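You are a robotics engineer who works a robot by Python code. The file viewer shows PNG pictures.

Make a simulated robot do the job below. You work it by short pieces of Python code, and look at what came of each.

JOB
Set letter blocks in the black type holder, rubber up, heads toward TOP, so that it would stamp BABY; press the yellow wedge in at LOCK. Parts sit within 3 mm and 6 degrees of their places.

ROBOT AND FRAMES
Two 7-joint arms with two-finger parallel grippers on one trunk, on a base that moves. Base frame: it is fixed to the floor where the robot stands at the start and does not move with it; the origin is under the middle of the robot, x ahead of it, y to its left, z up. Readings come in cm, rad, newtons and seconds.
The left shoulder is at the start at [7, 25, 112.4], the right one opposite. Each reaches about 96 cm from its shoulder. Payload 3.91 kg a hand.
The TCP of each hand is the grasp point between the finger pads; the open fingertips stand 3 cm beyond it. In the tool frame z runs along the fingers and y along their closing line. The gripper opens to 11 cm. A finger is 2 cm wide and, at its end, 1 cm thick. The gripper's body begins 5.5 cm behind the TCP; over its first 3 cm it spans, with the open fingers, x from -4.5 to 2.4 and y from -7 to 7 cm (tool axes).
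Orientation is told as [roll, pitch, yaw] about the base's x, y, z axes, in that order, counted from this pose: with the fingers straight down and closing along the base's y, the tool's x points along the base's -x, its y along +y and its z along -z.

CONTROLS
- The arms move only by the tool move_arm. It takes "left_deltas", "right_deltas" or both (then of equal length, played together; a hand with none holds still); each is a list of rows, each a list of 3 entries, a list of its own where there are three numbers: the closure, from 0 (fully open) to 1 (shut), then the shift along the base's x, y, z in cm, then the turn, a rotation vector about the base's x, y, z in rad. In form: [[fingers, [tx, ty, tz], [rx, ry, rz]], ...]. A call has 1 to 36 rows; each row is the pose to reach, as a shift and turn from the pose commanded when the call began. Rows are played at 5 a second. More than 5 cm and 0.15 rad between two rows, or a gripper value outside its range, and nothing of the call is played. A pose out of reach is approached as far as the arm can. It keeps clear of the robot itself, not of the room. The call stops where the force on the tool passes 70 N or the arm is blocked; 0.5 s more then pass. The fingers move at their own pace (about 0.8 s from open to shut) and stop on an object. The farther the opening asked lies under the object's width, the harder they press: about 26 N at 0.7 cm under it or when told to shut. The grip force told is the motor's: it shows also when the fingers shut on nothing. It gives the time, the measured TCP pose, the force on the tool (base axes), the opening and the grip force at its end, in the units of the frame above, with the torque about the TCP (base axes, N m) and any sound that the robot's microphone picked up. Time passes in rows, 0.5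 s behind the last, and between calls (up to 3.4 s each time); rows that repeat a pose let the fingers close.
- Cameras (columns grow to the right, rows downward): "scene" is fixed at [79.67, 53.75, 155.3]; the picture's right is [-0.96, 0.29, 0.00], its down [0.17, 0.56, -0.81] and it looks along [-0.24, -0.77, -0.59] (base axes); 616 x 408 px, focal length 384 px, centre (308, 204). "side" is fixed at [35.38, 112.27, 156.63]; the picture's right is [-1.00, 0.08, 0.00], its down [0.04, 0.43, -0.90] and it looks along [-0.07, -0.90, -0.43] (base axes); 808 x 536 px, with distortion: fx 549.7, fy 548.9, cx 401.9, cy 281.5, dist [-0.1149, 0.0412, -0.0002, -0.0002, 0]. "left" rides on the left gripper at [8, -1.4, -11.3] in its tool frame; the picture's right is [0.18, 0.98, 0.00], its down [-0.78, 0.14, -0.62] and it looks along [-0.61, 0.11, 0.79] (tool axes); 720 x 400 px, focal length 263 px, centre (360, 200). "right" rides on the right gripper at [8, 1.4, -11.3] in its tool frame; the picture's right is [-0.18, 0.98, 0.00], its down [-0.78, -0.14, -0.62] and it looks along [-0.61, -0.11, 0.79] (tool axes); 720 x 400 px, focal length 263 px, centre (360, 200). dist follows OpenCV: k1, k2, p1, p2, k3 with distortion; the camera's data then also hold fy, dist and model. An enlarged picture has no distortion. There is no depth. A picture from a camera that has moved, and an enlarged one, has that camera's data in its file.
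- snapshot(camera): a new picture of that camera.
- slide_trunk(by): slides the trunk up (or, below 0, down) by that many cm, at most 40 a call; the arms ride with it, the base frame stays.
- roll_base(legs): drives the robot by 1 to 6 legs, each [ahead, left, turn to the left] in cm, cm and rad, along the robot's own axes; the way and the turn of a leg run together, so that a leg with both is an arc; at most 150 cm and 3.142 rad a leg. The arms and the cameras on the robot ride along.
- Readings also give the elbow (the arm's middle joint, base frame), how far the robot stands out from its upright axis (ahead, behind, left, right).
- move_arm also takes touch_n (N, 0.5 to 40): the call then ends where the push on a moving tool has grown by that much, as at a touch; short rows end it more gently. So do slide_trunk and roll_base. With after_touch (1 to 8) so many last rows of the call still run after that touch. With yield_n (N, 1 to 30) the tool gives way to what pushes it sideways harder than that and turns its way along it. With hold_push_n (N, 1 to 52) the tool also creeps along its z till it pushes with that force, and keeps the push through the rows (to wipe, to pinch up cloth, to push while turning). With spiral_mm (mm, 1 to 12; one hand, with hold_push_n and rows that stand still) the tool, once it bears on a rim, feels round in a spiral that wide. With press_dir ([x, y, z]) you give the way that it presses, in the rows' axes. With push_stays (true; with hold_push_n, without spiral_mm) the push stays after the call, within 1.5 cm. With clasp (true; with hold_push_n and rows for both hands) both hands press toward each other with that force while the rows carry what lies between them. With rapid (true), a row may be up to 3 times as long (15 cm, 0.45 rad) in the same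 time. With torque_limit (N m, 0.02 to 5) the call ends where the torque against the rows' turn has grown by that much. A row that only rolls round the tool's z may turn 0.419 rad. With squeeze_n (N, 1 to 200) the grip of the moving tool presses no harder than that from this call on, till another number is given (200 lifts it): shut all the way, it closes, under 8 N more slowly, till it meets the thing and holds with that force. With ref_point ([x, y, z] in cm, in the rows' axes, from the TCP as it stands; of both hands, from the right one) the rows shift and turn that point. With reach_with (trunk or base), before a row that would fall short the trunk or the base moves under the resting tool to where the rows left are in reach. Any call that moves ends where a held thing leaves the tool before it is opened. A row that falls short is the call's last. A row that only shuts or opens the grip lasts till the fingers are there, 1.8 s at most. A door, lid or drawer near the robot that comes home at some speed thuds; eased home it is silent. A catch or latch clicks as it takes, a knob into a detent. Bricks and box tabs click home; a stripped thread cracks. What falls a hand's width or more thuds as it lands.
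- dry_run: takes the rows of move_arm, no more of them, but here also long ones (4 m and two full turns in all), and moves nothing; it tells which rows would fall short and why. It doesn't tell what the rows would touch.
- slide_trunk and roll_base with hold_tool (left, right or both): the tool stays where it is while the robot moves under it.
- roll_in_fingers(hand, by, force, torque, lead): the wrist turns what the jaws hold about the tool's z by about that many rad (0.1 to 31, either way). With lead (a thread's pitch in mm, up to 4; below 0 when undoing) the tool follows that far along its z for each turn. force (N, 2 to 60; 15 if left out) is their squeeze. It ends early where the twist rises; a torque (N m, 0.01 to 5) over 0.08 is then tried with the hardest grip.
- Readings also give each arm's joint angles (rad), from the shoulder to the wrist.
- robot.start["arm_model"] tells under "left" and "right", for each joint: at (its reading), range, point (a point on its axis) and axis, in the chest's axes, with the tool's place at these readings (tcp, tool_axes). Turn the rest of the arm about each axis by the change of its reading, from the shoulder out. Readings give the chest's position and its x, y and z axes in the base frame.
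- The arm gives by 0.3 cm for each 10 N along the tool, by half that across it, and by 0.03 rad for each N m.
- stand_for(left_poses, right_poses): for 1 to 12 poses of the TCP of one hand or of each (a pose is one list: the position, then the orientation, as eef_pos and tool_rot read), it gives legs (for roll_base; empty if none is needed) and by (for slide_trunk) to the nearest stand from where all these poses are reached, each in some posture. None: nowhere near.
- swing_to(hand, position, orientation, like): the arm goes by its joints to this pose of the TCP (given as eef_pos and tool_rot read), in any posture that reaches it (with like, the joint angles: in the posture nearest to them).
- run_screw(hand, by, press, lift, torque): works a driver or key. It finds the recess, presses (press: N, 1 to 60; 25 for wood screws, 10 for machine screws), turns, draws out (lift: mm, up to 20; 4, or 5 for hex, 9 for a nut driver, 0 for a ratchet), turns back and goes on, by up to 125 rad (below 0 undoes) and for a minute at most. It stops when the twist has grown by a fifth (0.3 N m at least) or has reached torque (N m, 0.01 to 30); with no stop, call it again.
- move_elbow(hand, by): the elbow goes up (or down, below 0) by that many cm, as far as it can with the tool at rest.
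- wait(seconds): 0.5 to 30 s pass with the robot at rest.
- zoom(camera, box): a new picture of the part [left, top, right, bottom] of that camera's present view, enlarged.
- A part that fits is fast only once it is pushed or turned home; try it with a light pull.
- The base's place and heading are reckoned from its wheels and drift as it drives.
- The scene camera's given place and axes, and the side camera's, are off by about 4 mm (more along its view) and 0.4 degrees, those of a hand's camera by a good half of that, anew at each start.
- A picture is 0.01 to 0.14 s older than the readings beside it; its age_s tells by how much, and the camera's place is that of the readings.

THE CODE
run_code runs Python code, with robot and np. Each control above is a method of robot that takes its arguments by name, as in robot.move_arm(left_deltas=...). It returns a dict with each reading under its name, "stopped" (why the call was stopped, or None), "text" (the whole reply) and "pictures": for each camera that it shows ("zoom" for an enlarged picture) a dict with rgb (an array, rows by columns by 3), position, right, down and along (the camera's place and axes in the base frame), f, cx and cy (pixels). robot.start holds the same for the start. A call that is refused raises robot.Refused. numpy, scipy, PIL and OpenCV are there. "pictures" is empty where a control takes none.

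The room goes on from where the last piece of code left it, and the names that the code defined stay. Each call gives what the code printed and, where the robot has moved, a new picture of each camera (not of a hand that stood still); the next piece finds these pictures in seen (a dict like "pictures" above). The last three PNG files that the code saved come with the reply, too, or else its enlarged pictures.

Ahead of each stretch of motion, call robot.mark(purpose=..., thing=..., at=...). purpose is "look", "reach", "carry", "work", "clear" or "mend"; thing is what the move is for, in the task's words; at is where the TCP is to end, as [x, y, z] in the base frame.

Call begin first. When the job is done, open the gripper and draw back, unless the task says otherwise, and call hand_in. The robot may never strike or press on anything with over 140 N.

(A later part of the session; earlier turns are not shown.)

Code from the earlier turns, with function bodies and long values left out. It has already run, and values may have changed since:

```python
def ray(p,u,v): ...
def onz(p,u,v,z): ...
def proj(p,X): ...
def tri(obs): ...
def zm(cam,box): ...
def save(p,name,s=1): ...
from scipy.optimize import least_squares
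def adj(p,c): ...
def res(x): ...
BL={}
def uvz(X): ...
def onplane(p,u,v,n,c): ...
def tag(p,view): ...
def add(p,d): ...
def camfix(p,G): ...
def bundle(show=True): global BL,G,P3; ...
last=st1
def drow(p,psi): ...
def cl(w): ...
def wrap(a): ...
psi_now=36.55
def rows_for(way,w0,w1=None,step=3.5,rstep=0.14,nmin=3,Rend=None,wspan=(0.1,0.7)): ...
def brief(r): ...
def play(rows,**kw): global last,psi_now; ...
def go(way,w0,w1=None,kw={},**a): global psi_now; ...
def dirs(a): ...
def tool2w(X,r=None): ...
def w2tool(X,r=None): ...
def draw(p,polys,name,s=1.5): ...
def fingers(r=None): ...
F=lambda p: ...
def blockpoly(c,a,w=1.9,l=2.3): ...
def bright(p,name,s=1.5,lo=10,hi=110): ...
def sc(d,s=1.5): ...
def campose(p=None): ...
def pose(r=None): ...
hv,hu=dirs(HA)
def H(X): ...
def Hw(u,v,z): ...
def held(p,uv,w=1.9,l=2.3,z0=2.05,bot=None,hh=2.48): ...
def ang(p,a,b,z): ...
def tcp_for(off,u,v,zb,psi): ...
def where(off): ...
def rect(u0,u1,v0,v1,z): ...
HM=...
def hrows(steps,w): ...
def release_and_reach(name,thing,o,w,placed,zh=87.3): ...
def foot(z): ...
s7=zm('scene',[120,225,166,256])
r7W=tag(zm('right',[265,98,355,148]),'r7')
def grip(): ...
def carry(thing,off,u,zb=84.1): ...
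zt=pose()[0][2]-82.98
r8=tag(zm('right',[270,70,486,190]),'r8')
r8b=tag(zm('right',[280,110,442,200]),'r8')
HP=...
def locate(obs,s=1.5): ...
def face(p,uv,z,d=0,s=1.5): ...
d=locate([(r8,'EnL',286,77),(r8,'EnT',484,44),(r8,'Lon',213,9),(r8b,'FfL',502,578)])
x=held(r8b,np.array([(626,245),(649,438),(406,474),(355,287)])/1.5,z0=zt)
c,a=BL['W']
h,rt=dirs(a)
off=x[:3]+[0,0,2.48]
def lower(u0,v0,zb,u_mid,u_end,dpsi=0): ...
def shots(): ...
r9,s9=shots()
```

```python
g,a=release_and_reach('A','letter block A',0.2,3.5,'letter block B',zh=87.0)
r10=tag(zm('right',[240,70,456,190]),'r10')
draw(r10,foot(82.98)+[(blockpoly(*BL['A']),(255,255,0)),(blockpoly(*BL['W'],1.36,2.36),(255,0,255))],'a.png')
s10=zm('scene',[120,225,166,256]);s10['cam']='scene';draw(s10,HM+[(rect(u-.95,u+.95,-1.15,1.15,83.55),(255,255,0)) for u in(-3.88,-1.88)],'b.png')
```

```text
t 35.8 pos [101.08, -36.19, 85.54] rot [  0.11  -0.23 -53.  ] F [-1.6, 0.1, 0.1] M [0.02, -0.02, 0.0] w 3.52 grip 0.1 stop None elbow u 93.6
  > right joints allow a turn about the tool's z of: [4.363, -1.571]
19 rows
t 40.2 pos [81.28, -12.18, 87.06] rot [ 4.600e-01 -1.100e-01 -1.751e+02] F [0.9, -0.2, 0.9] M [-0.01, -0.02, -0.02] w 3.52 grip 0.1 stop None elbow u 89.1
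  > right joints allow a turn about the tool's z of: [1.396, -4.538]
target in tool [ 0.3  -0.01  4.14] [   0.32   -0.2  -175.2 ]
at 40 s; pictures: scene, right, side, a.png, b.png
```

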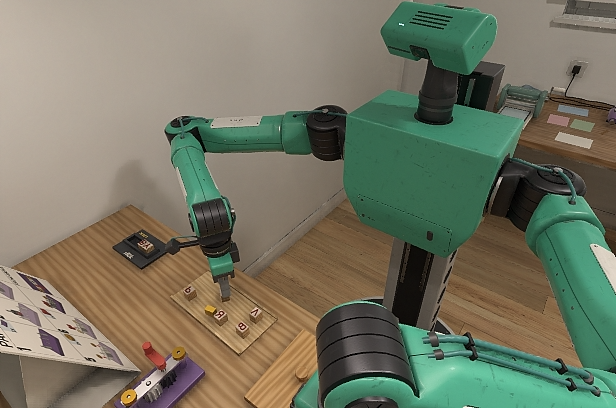

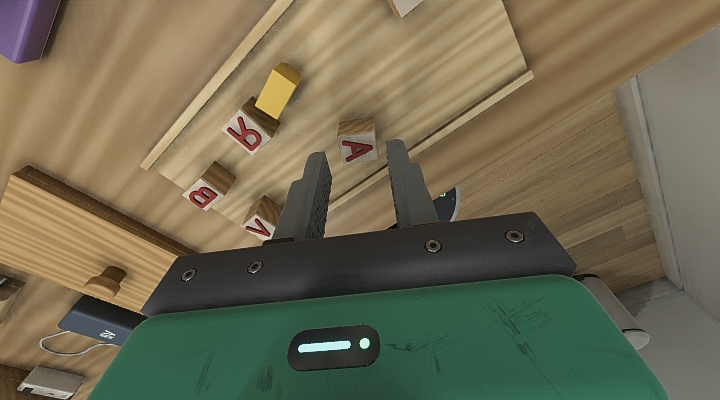

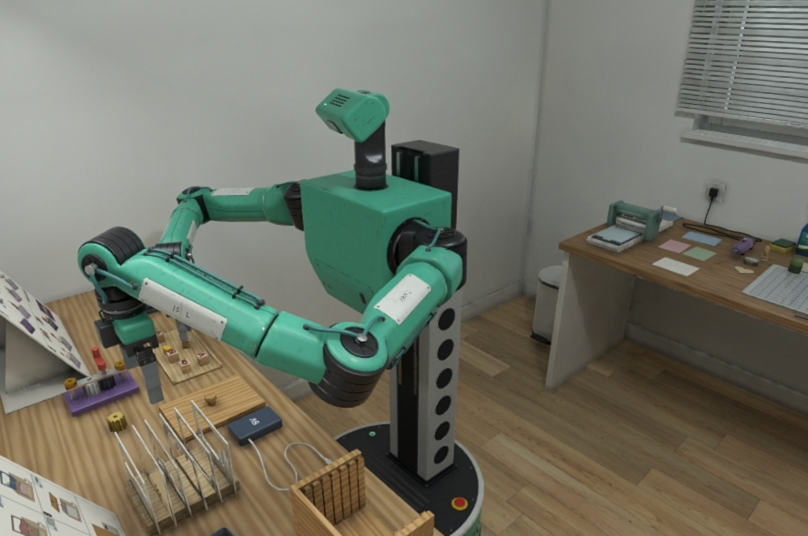

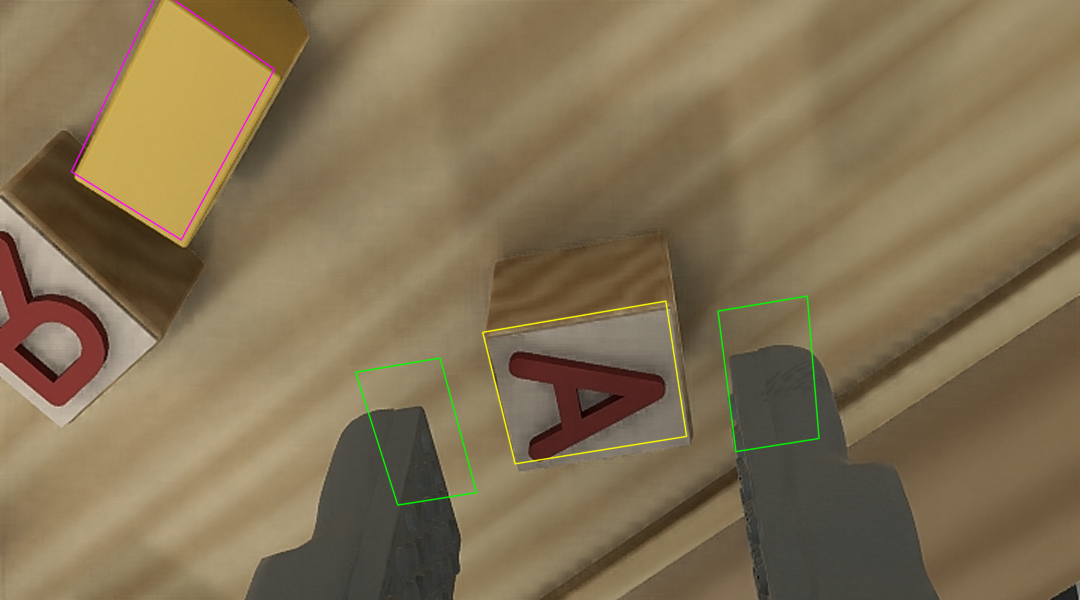

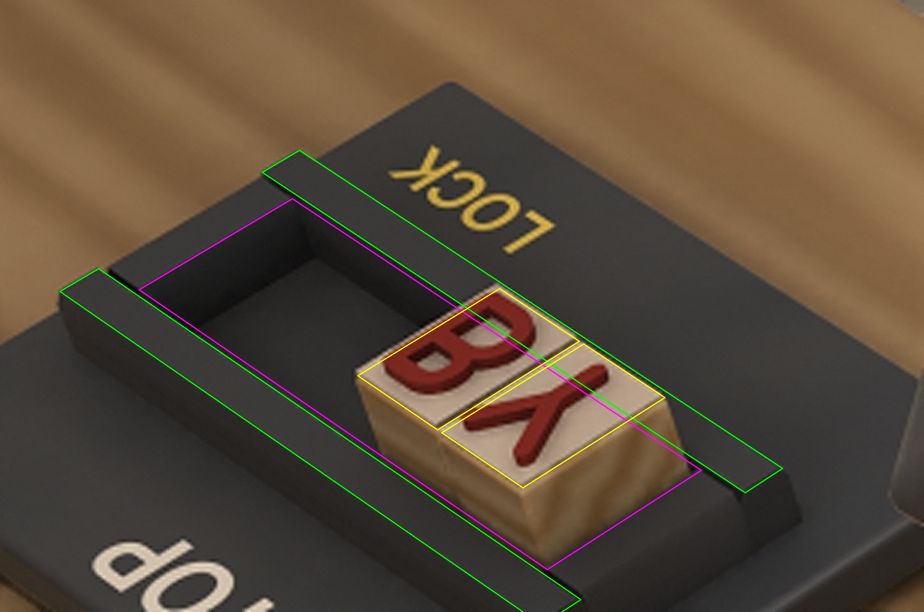

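```python
c,a=BL['A'];h,rt=dirs(a);c=c+0.07*rt+0.03*h;g=c+0.22*rt+0.05*h
go([[g[0],g[1],85.08,a-90]],3.5,step=1.2,kw=dict(touch_n=5))
print(w2tool(c))
assert last['stopped'] is None
z1_=(pose()[0][2]+last['right_eef_pos'][2])/2
grip();zt=(z1_+(pose()[0][2]+last['right_eef_pos'][2])/2)/2-82.98
off=np.array([0.2,-0.05,zt+2.48])
carry('letter block A',off,0.3)
def hover_pics():
    a=tag(zm('right',[265,35,445,135]),'x');b=tag(zm('right',[280,115,460,215]),'x');bright(a,'a.png',lo=10,hi=190);bright(b,'b.png',lo=0,hi=170);return a,b
r11,r11b=hover_pics()
```

```text
4 rows
t 41.6 pos [81.26, -12.25, 85.02] rot [-6.000e-02  0.000e+00 -1.751e+02] F [-0.1, -0.5, -0.2] M [-0.01, -0.02, 0.0] w 3.52 grip 0.0 stop None elbow u 89.1
  > right joints allow a turn about the tool's z of: [1.396, -4.538]
[0.27004267 0.11302894 2.12893284]
t 42.5 pos [81.27, -12.26, 85.01] rot [   0.      0.23 -175.04] F [0.1, 0.1, -0.6] M [-0.03, -0.03, -0.03] w 2.32 grip 17.3 stop None elbow u 89.2
  > right joints allow a turn about the tool's z of: [1.396, -4.538]
19 rows
t 46.7 pos [102.24, -38.05, 88.45] rot [  0.   0. -53.] F [-0.1, -0.2, -0.7] M [-0.01, -0.01, -0.01] w 2.32 grip 16.7 stop None elbow u 93.5
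  > right joints allow a turn about the tool's z of: [4.363, -1.396]
bottom [ 2.0700e-01 -7.6000e-02  8.3906e+01] top [ 2.0900e-01 -7.8000e-02  8.6386e+01] rot [ 7.000e-02  5.000e-02 -5.303e+01]
at 47 s; pictures: scene, right, side, a.png, b.png
```

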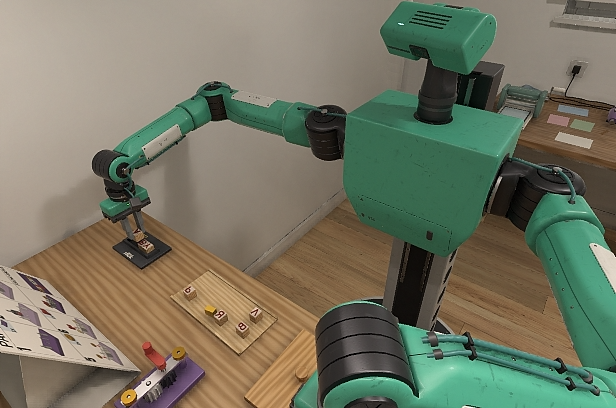

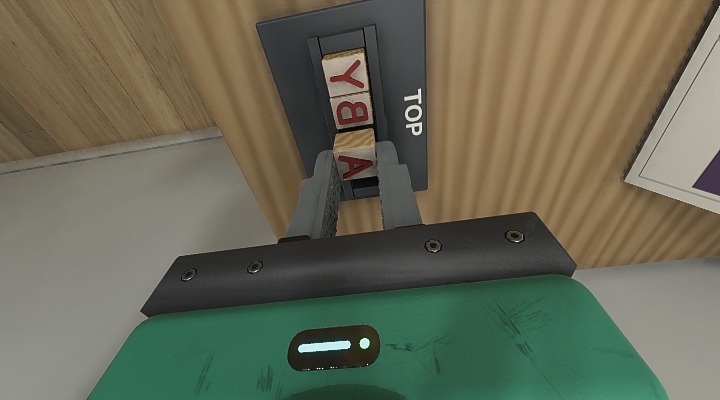

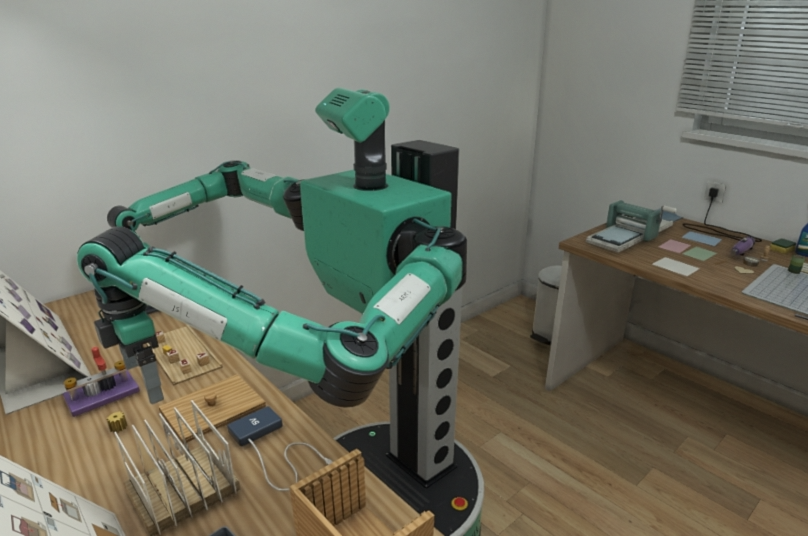

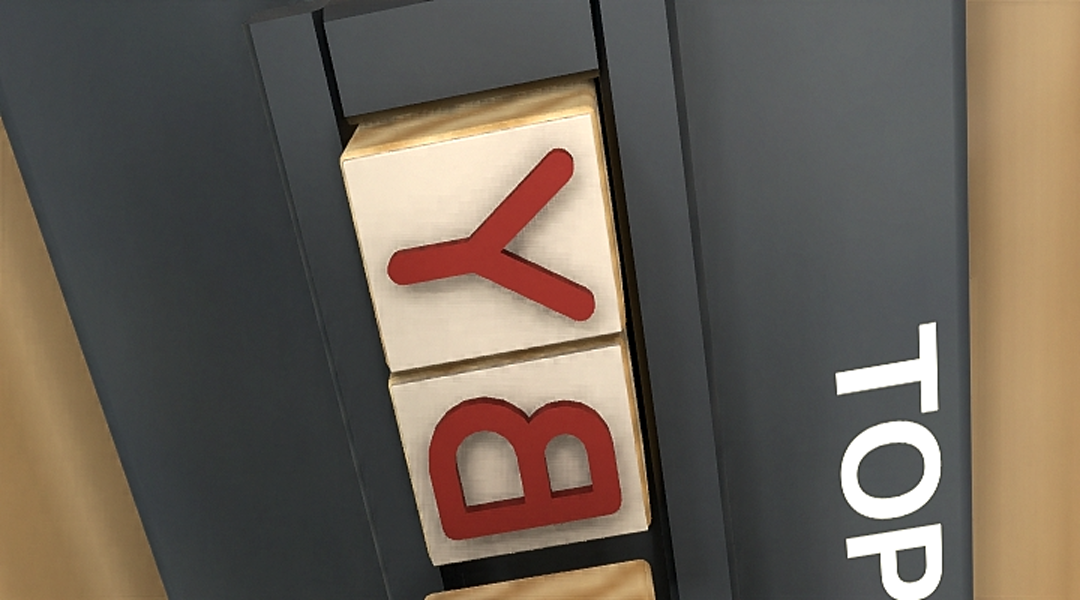

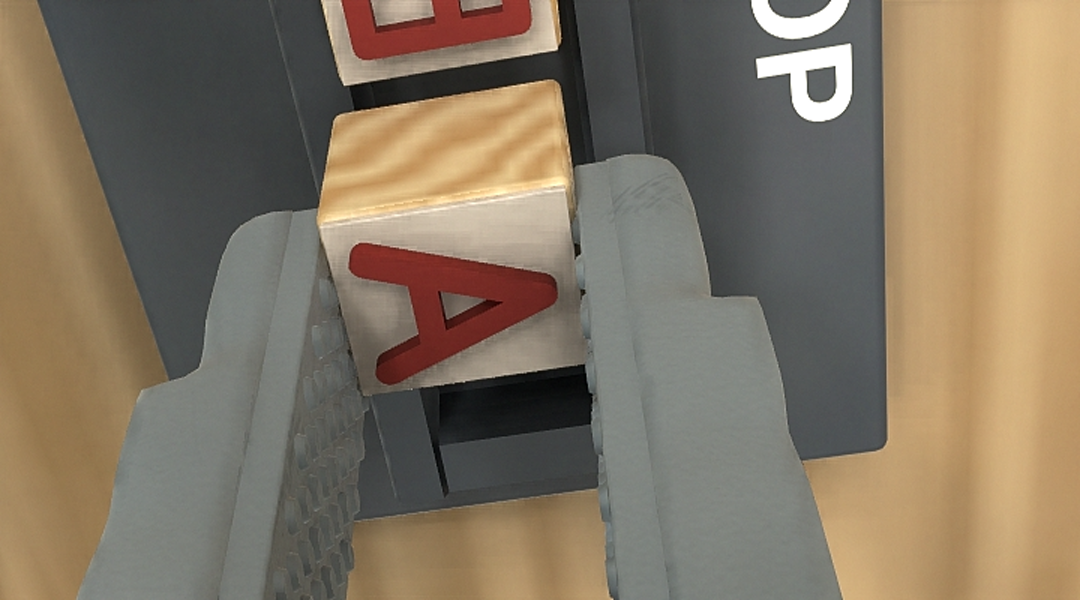

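```python
d=locate([(r11,'EnL',344,117),(r11,'EnT',597,68),(r11,'Lon',248,23),(r11,'Lin',313,11),(r11b,'FfL',440,394),(r11b,'EfL',441,446),(r11b,'Lof',397,501),(r11b,'Lif',445,497)])
face(r11,[(590,113),(621,331),(392,370),(343,161)],83.55,d)
face(r11,[(619,345),(646,529),(434,564),(393,385)],83.55,d)
x=held(r11b,np.array([(565,189),(584,364),(367,395),(322,227)])/1.5,z0=zt)
off=x[:3]+[0,0,2.48];bt=H(tool2w(off)+d)
print(zt,'top',H(tool2w(x[:3])+d),'bottom',bt)
```

```text
shift uvz [ 0.098 -0.028  0.072] [-0.1 -0.4  0.2 -0.6  0.2  0.6 -0.5  0.3 -0.1  0.5 -1.  -0.2  1.8  0.9
 -0.1  0.   0.9 -1.1  1.3]
centre [-3.845e+00 -1.000e-02  8.355e+01] len 2.30 wid 1.91 ang -0.2 0.0
centre [-1.803e+00 -4.200e-02  8.355e+01] len 2.29 wid 1.90 ang -0.0 -0.0
in tool [ 0.214 -0.067  2.105] [ 0.15 -0.47  0.73] [-0.2  0.7  2.3 -0.5 -1.8 -0.2 -0.3  0.1  0.6  0.1 -0.4]
2.0758748787393984 top [ 0.293 -0.123 86.428] bottom [ 0.291 -0.12  83.948]
at 47 s; pictures: none, as the robot has not moved
```

```python
lower(bt[0],bt[1],bt[2],0.38,0.26)
r12,s12=shots();save(r12,'a.png',1.5);draw(s12,HM+[(rect(u-.95,u+.95,-1.15,1.15,83.55),(255,255,0)) for u in(-3.85,-1.8,0.25)],'b.png')
```

```text
t 49.3 pos [102.31, -37.81, 85.62] rot [ -0.17   0.23 -52.94] F [-0.6, -0.8, 1.4] M [0.01, 0.03, 0.0] w 2.32 grip 17.1 stop stopped in row 11 (right hand): the force on the tool changed by as much as was asked; the commanded pose now lies on the row's line, as far along as the tool got elbow u 93.3
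  > right joints allow a turn about the tool's z of: [4.363, -1.396]
  > stopped in row 11 (right hand): the force on the tool changed by as much as was asked; the commanded pose now lies on the row's line, as far along as the tool got
bottom [ 3.3500e-01 -5.9000e-02  8.1154e+01] top [ 3.4400e-01 -4.9000e-02  8.3634e+01] rot [ -0.21   0.2  -53.03]
at 49 s; pictures: scene, right, side, a.png, b.png
```

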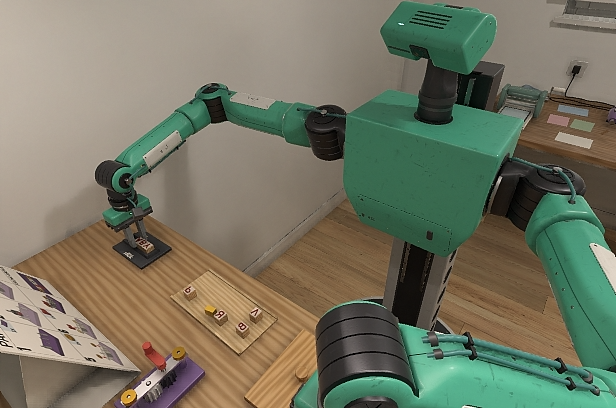

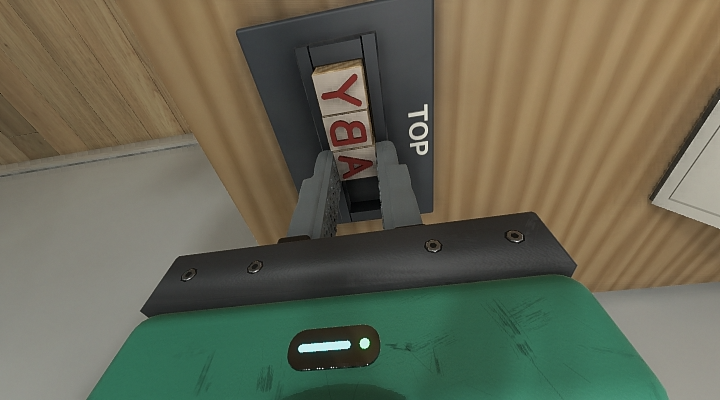

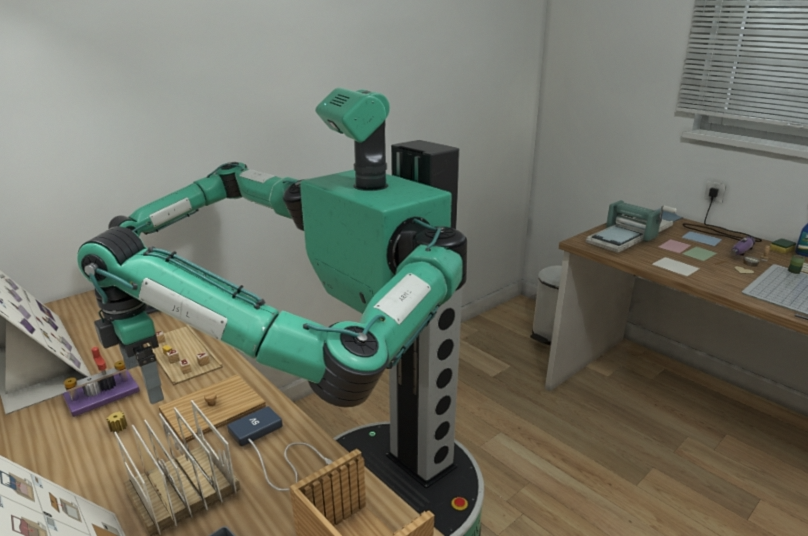

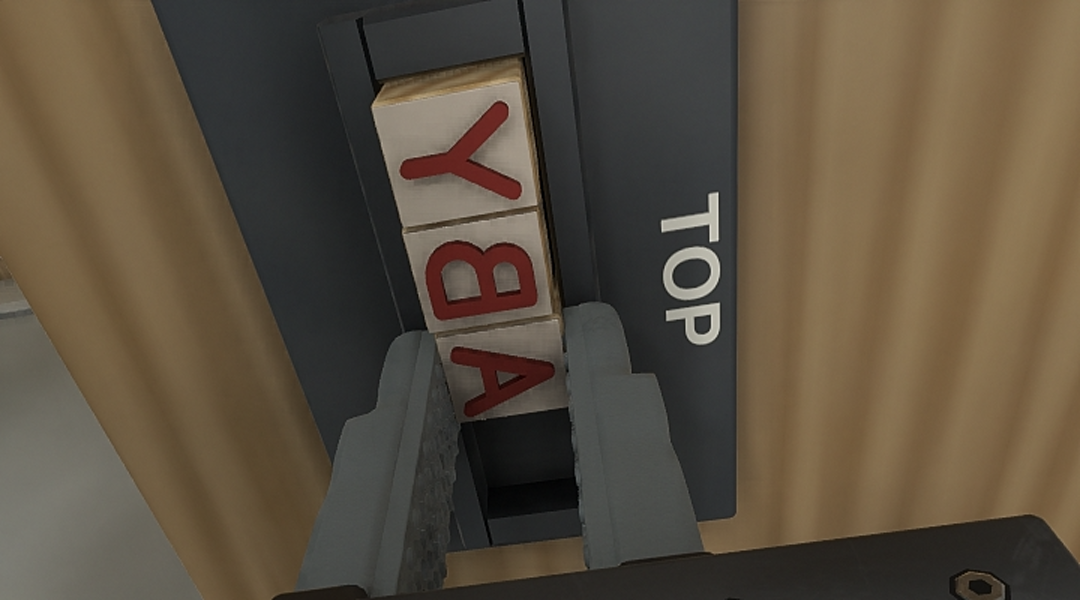

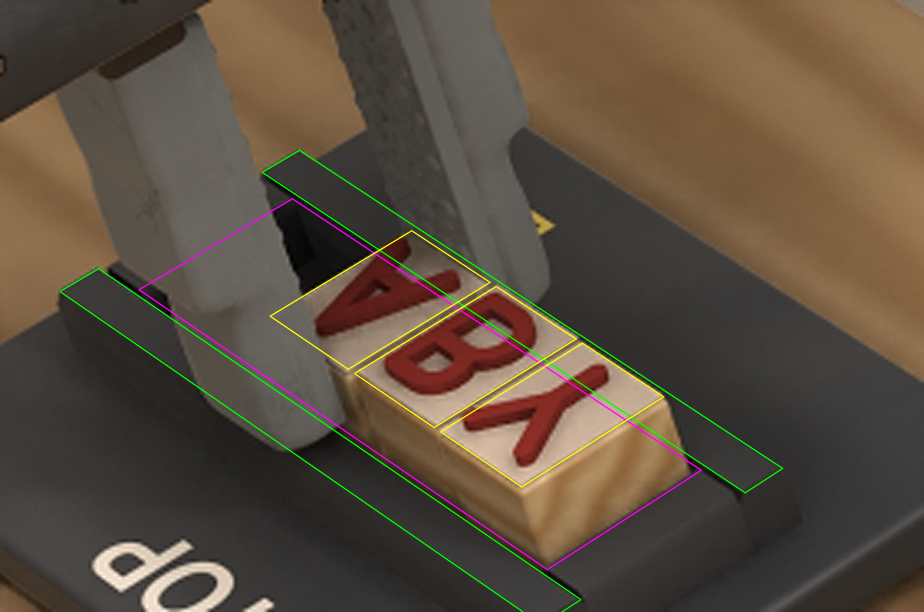

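```python
g,a=release_and_reach('B2','second letter block B',0.2,3.5,'letter block A',zh=87.0)
r13=tag(zm('right',[260,70,476,190]),'r13')
draw(r13,foot(82.98)+[(blockpoly(*BL['B2']),(255,255,0)),(blockpoly(*BL['W'],1.36,2.36),(255,0,255))],'a.png')
s13=zm('scene',[120,225,166,256]);s13['cam']='scene';draw(s13,HM+[(rect(u-.95,u+.95,-1.15,1.15,83.55),(255,255,0)) for u in(-3.85,-1.8,0.25)],'b.png')
```

```text
t 50.0 pos [102.27, -37.85, 85.64] rot [ -0.17   0.23 -52.94] F [0.3, -0.1, -0.4] M [-0.05, -0.02, 0.02] w 3.53 grip 0.0 stop None elbow u 93.3
  > right joints allow a turn about the tool's z of: [4.363, -1.396]
17 rows
t 53.8 pos [78.47, -0.79, 86.83] rot [   0.23   -0.34 -147.19] F [0.0, -0.6, -0.5] M [-0.02, 0.0, -0.01] w 3.53 grip 0.1 stop None elbow u 81.0
  > right joints allow a turn about the tool's z of: [1.745, -4.189]
target in tool [0.23 0.31 3.87] [   0.18   -0.44 -147.14]
at 54 s; pictures: scene, right, side, a.png, b.png
```

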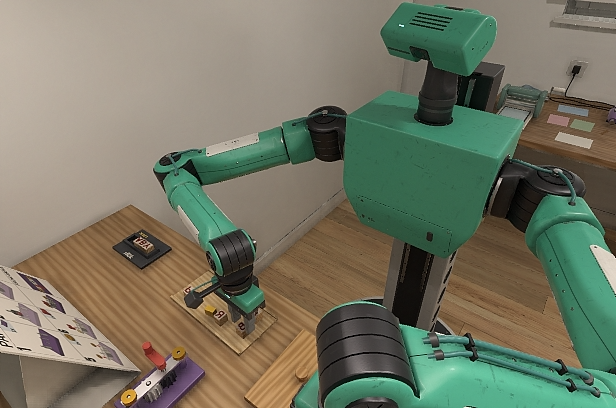

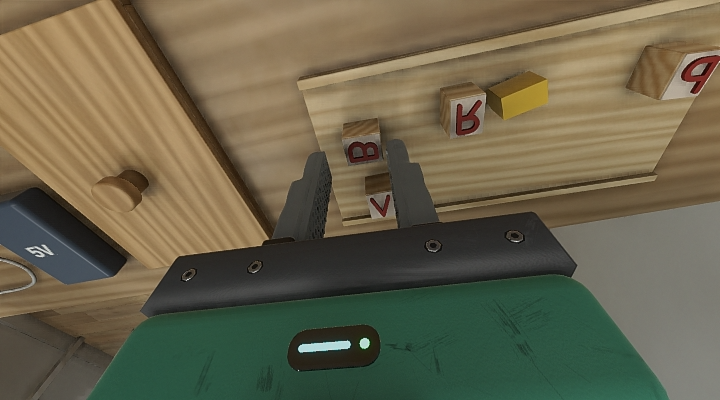

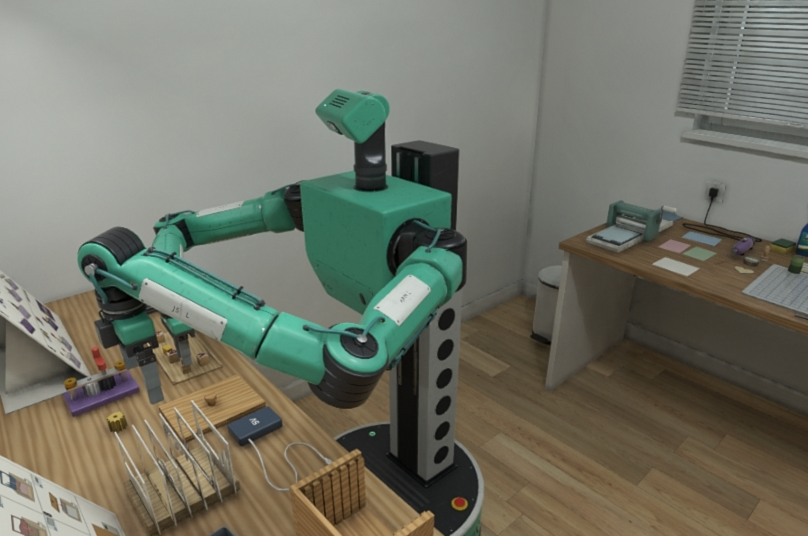

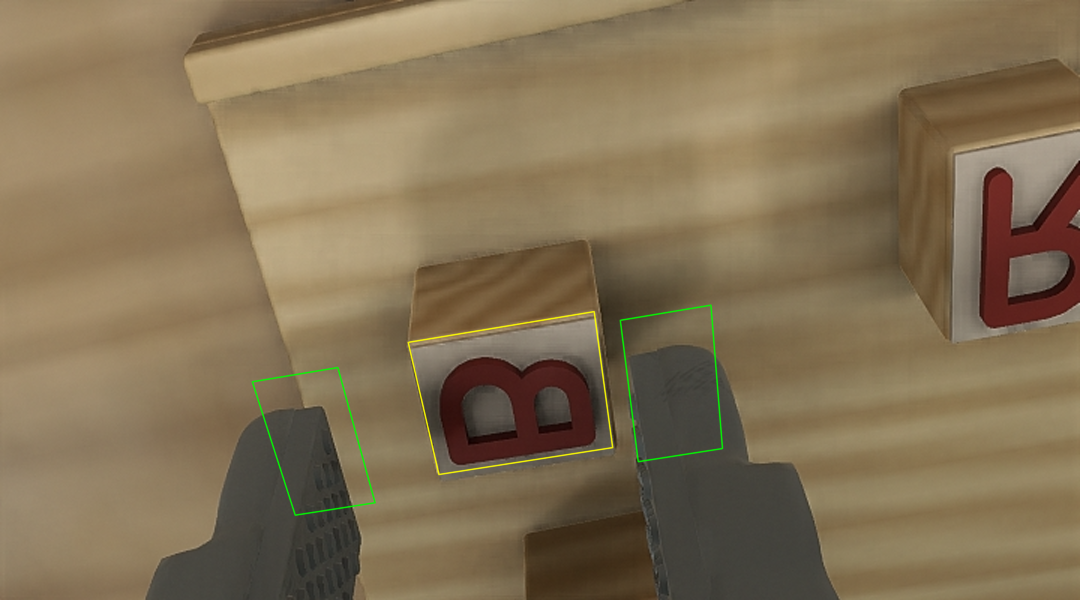

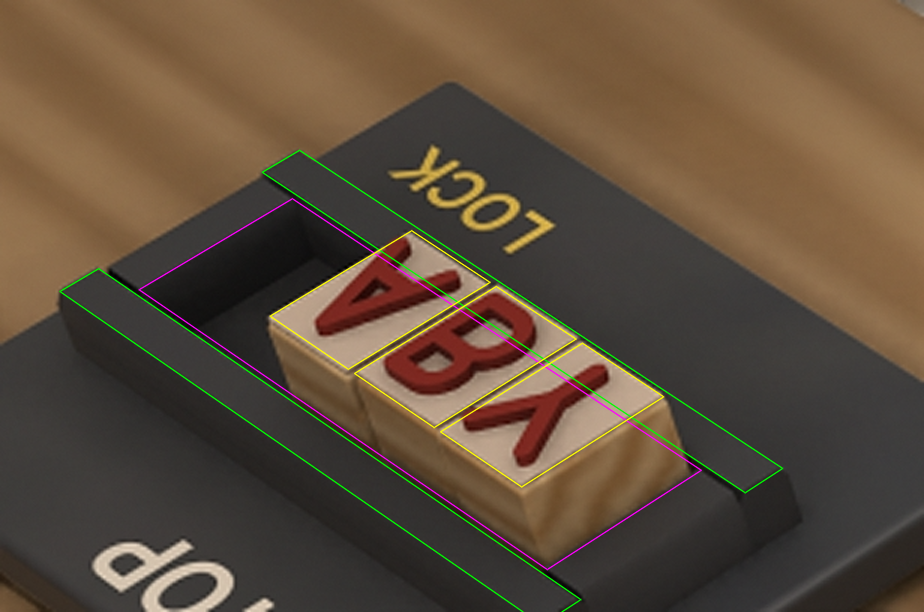

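```python
r13W=tag(zm('right',[432,62,567,137]),'r13')
c,a=BL['B2'];h,rt=dirs(a);c=c+0.05*rt;g=c+0.22*rt+0.05*h
go([[g[0],g[1],86.1,a-90],[g[0],g[1],85.08,a-90]],3.5,step=1.2,kw=dict(touch_n=5))
print(w2tool(c))
assert last['stopped'] is None
z1_=(pose()[0][2]+last['right_eef_pos'][2])/2
grip();zt=(z1_+(pose()[0][2]+last['right_eef_pos'][2])/2)/2-82.98
off=np.array([0.2,-0.07,zt+2.48])
carry('second letter block B',off,2.4)
r14=tag(zm('right',[245,0,479,130]),'x');r14b=tag(zm('right',[280,100,460,200]),'x');bright(r14,'a.png',lo=10,hi=190);bright(r14b,'b.png',lo=0,hi=170);save(r13W,'c.png',1.5)
```

```text
4 rows
t 55.0 pos [78.74, -1.19, 85.14] rot [  -0.17    0.   -147.71] F [-0.5, 0.6, -0.3] M [-0.01, -0.01, -0.01] w 3.53 grip 0.0 stop None elbow u 81.6
  > right joints allow a turn about the tool's z of: [1.745, -4.189]
[ 0.08215866 -0.11688748  2.03920563]
t 55.8 pos [78.67, -1.09, 85.22] rot [ 6.0000e-02  1.7000e-01 -1.4771e+02] F [1.1, 0.4, -0.7] M [-0.02, 0.02, 0.02] w 2.32 grip 17.4 stop None elbow u 81.5
  > right joints allow a turn about the tool's z of: [1.745, -4.189]
17 rows
t 59.8 pos [103.61, -39.59, 88.63] rot [ -0.29   0.4  -53.23] F [-0.4, 0.6, -0.2] M [-0.02, 0.01, -0.03] w 2.32 grip 17.4 stop None elbow u 93.3
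  > right joints allow a turn about the tool's z of: [4.538, -1.396]
bottom [ 2.242 -0.093 84.021] top [ 2.2610e+00 -7.9000e-02  8.6501e+01] rot [ -0.32   0.46 -53.34]
at 60 s; pictures: scene, right, side, a.png, b.png, c.png
```

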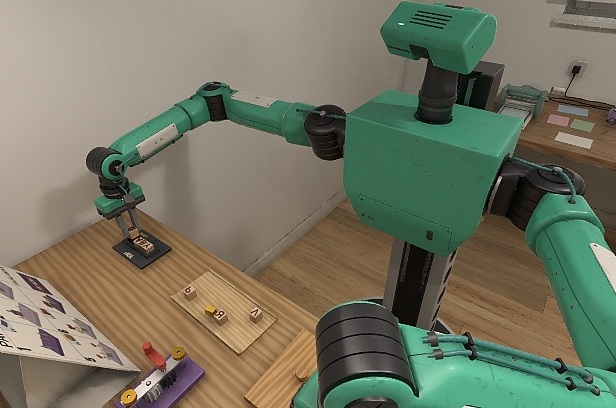

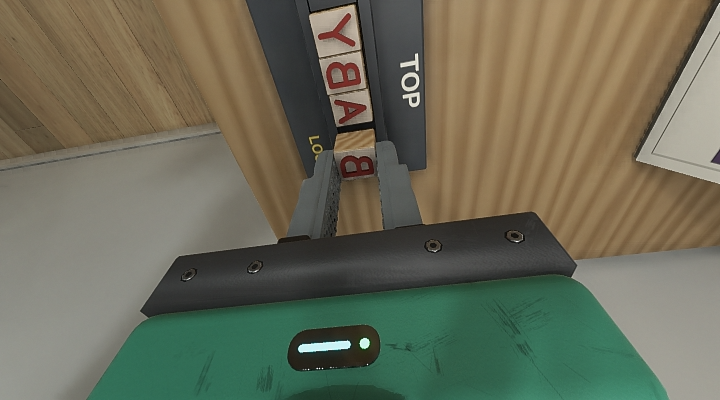

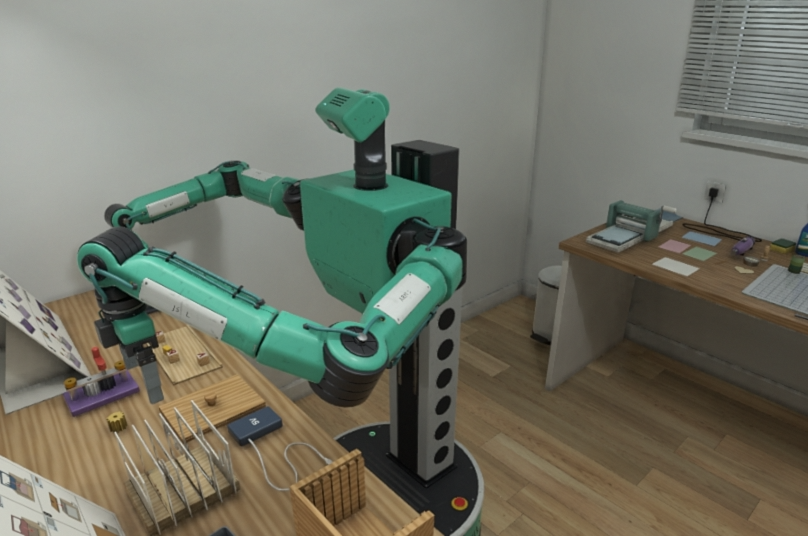

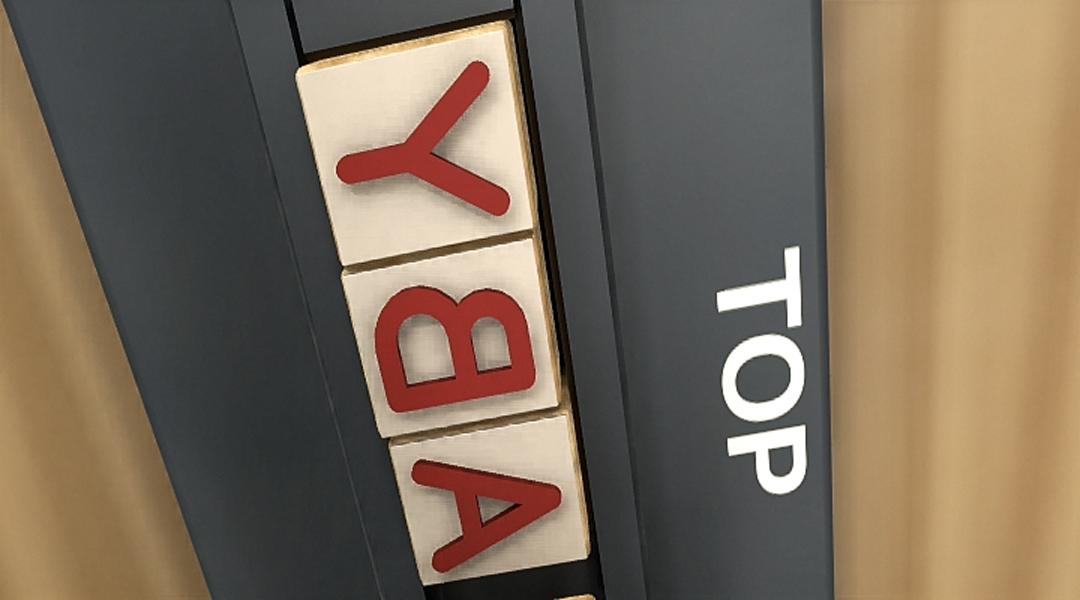

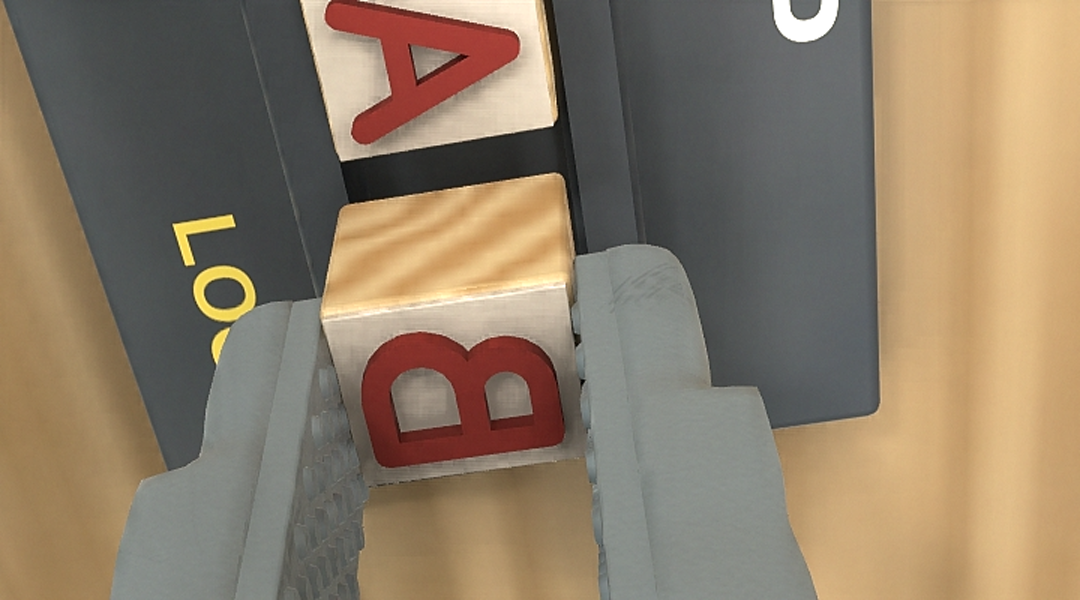

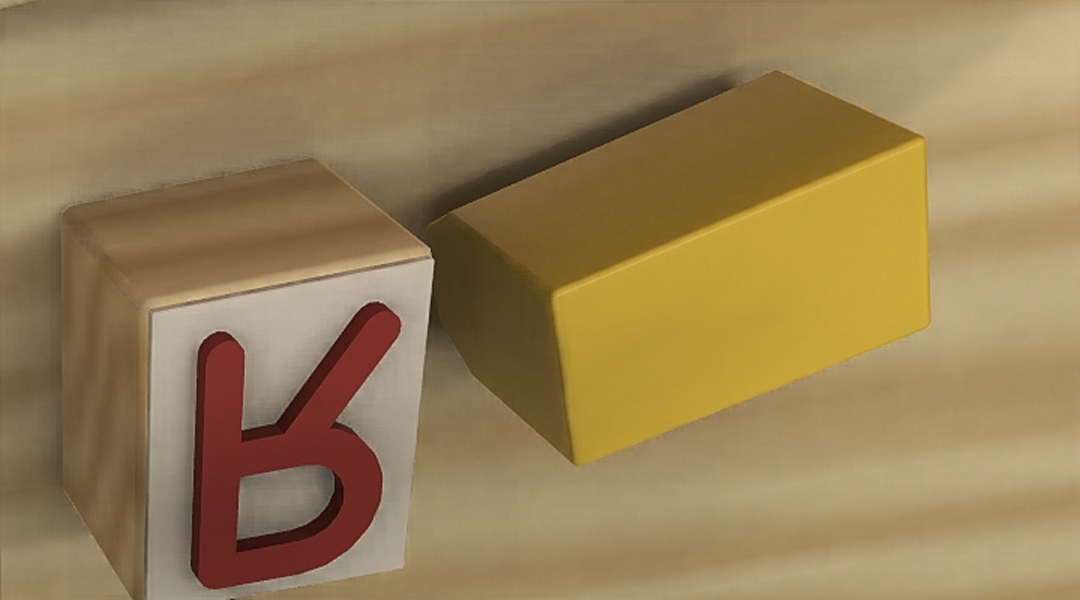

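```python
def corners(u,v,z=83.55): return [(u-.95,v+1.15,z),(u+.95,v+1.15,z),(u+.95,v-1.15,z),(u-.95,v-1.15,z)]
obs=[(r14,'EnL',304,53),(r14,'EnT',514,8)]
obs+=[(r14,k,*uv) for k,uv in zip(corners(-3.845,-0.01),[(503,28),(530,228),(344,264),(298,74)])]
obs+=[(r14,k,*uv) for k,uv in zip(corners(-1.803,-0.042),[(530,239),(556,405),(383,437),(344,275)])]
d=locate(obs)
face(r14,[(565,415),(585,557),(424,585),(392,446)],83.55,d)
x=held(r14b,np.array([(565,285),(583,457),(368,486),(325,321)])/1.5,z0=zt)
off=x[:3]+[0,0,2.48];bt=H(tool2w(off)+d)
print(zt,'top',H(tool2w(x[:3])+d),'bottom',bt)
```

```text
shift uvz [0.194 0.071 0.038] [-0.3 -0.4 -0.8 -0.8 -0.4  0.9  0.9 -0.7 -0.1 -0.1  0.2  0.1  0.7  0.6
  0.4  0.3 -0.1  0.3  0.1  1.1  2.6 -2.   0.8]
centre [2.290e-01 3.900e-02 8.355e+01] len 2.29 wid 1.91 ang 0.1 -0.5
in tool [ 0.118 -0.077  2.205] [ 0.02 -0.15  1.06] [ 0.1  0.5  2.3 -0.4 -1.8  0.1 -0.5 -0.1  0.8  0.  -0.1]
2.1656838118950645 top [ 2.5380e+00 -1.6000e-02  8.6499e+01] bottom [ 2.5180e+00 -3.0000e-02  8.4019e+01]
at 60 s; pictures: none, as the robot has not moved
```

```python
lower(bt[0],bt[1],bt[2],2.41,2.28)
r15,s15=shots();save(r15,'a.png',1.5);draw(s15,HM+[(rect(u-.95,u+.95,-1.15,1.15,83.55),(255,255,0)) for u in(-3.85,-1.8,0.25,2.3)],'b.png')
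```

```text
t 62.6 pos [103.46, -39.51, 85.58] rot [ -0.52   0.4  -52.71] F [0.4, -0.4, 2.1] M [-0.04, 0.02, 0.03] w 2.31 grip 17.1 stop stopped in row 11 (right hand): the force on the tool changed by as much as was asked; the commanded pose now lies on the row's line, as far along as the tool got elbow u 93.3
  > right joints allow a turn about the tool's z of: [4.538, -1.396]
  > stopped in row 11 (right hand): the force on the tool changed by as much as was asked; the commanded pose now lies on the row's line, as far along as the tool got
bottom [ 2.2480e+00 -2.0000e-02  8.1046e+01] top [2.2640e+00 2.0000e-03 8.3526e+01] rot [ -0.51   0.38 -52.88]
at 63 s; pictures: scene, right, side, a.png, b.png
```

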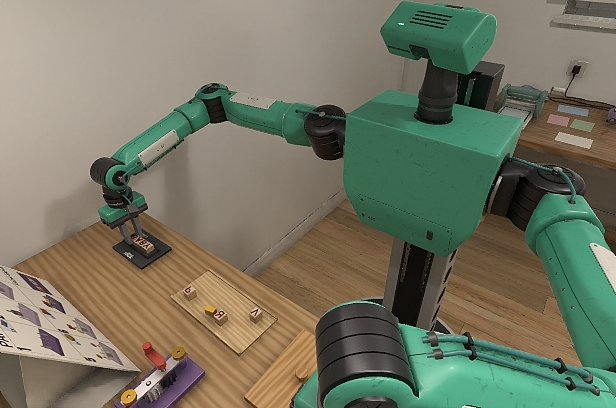

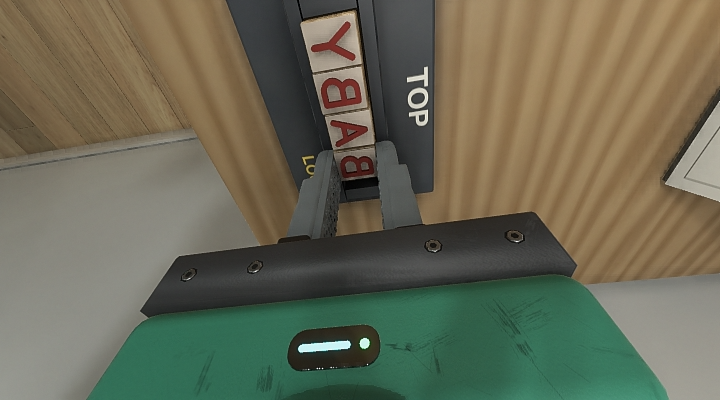

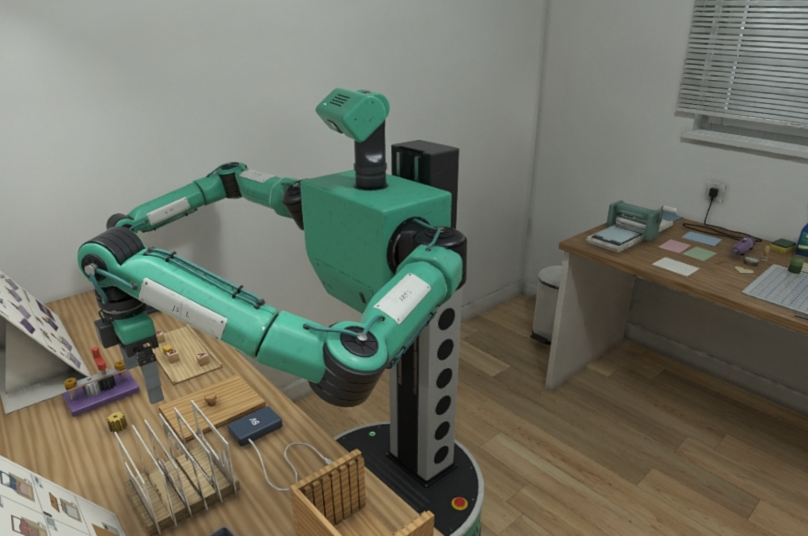

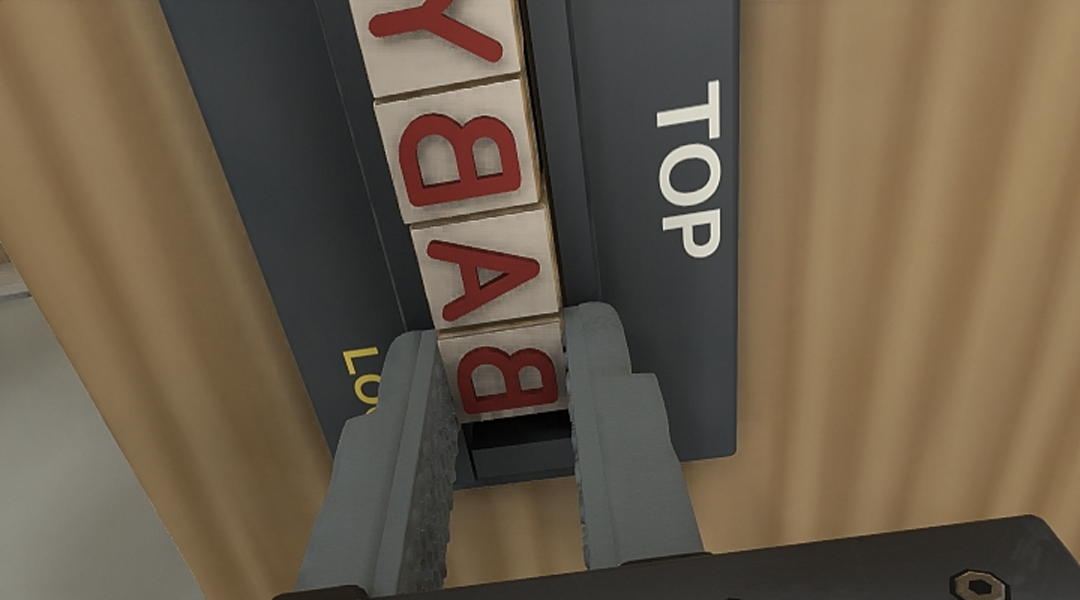

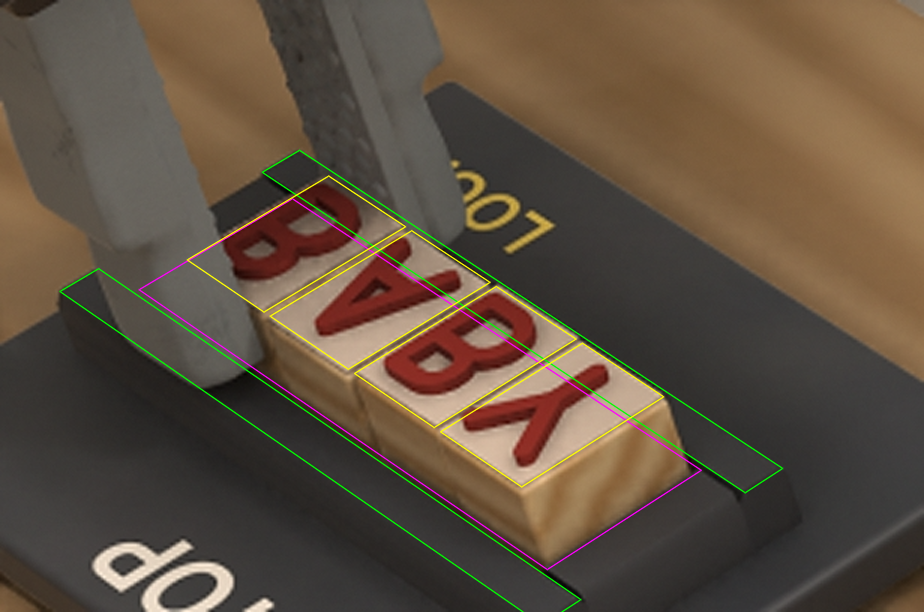

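```python
cW,aW=BL['W'];BL['Wx']=(cW,aW+90)
p,_=pose()
robot.mark(purpose='clear',thing='second letter block B',at=[p[0],p[1],p[2]])
play([[cl(3.2),[0,0,0],[0,0,0]]])
h,rt=dirs(aW+90);g=cW+0.06*h;p,_=pose()
robot.mark(purpose='reach',thing='yellow wedge',at=[g[0],g[1],85.35])
go([[p[0],p[1],88.5,psi_now],[p[0],p[1],91,psi_now],[g[0],g[1],91,aW],[g[0],g[1],87.0,aW]],3.2,2.7,wspan=(0.3,0.7))
print('target in tool',w2tool(cW).round(2))
r16=tag(zm('right',[265,85,445,185]),'r16')
draw(r16,foot(82.98)+[(blockpoly(*BL['W'],1.36,2.36),(255,0,255))],'a.png')
s16=zm('scene',[120,225,166,256]);s16['cam']='scene';draw(s16,HM+[(rect(u-.95,u+.95,-1.15,1.15,83.55),(255,255,0)) for u in(-3.85,-1.8,0.25,2.3)],'b.png')
```

```text
t 63.1 pos [103.59, -39.41, 85.68] rot [ -0.63   0.4  -52.71] F [-0.9, -0.6, 0.2] M [0.0, 0.0, 0.01] w 3.21 grip 0.1 stop None elbow u 93.3
  > right joints allow a turn about the tool's z of: [4.538, -1.396]
14 rows
t 66.5 pos [85.26, -7.87, 87.04] rot [  0.52   0.   -41.65] F [-0.4, 0.5, 0.1] M [0.03, 0.0, 0.01] w 2.91 grip 0.1 stop None elbow u 86.6
  > right joints allow a turn about the tool's z of: [3.84, -2.094]
target in tool [ 0.01 -0.05  4.2 ]
at 67 s; pictures: scene, right, side, a.png, b.png
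```

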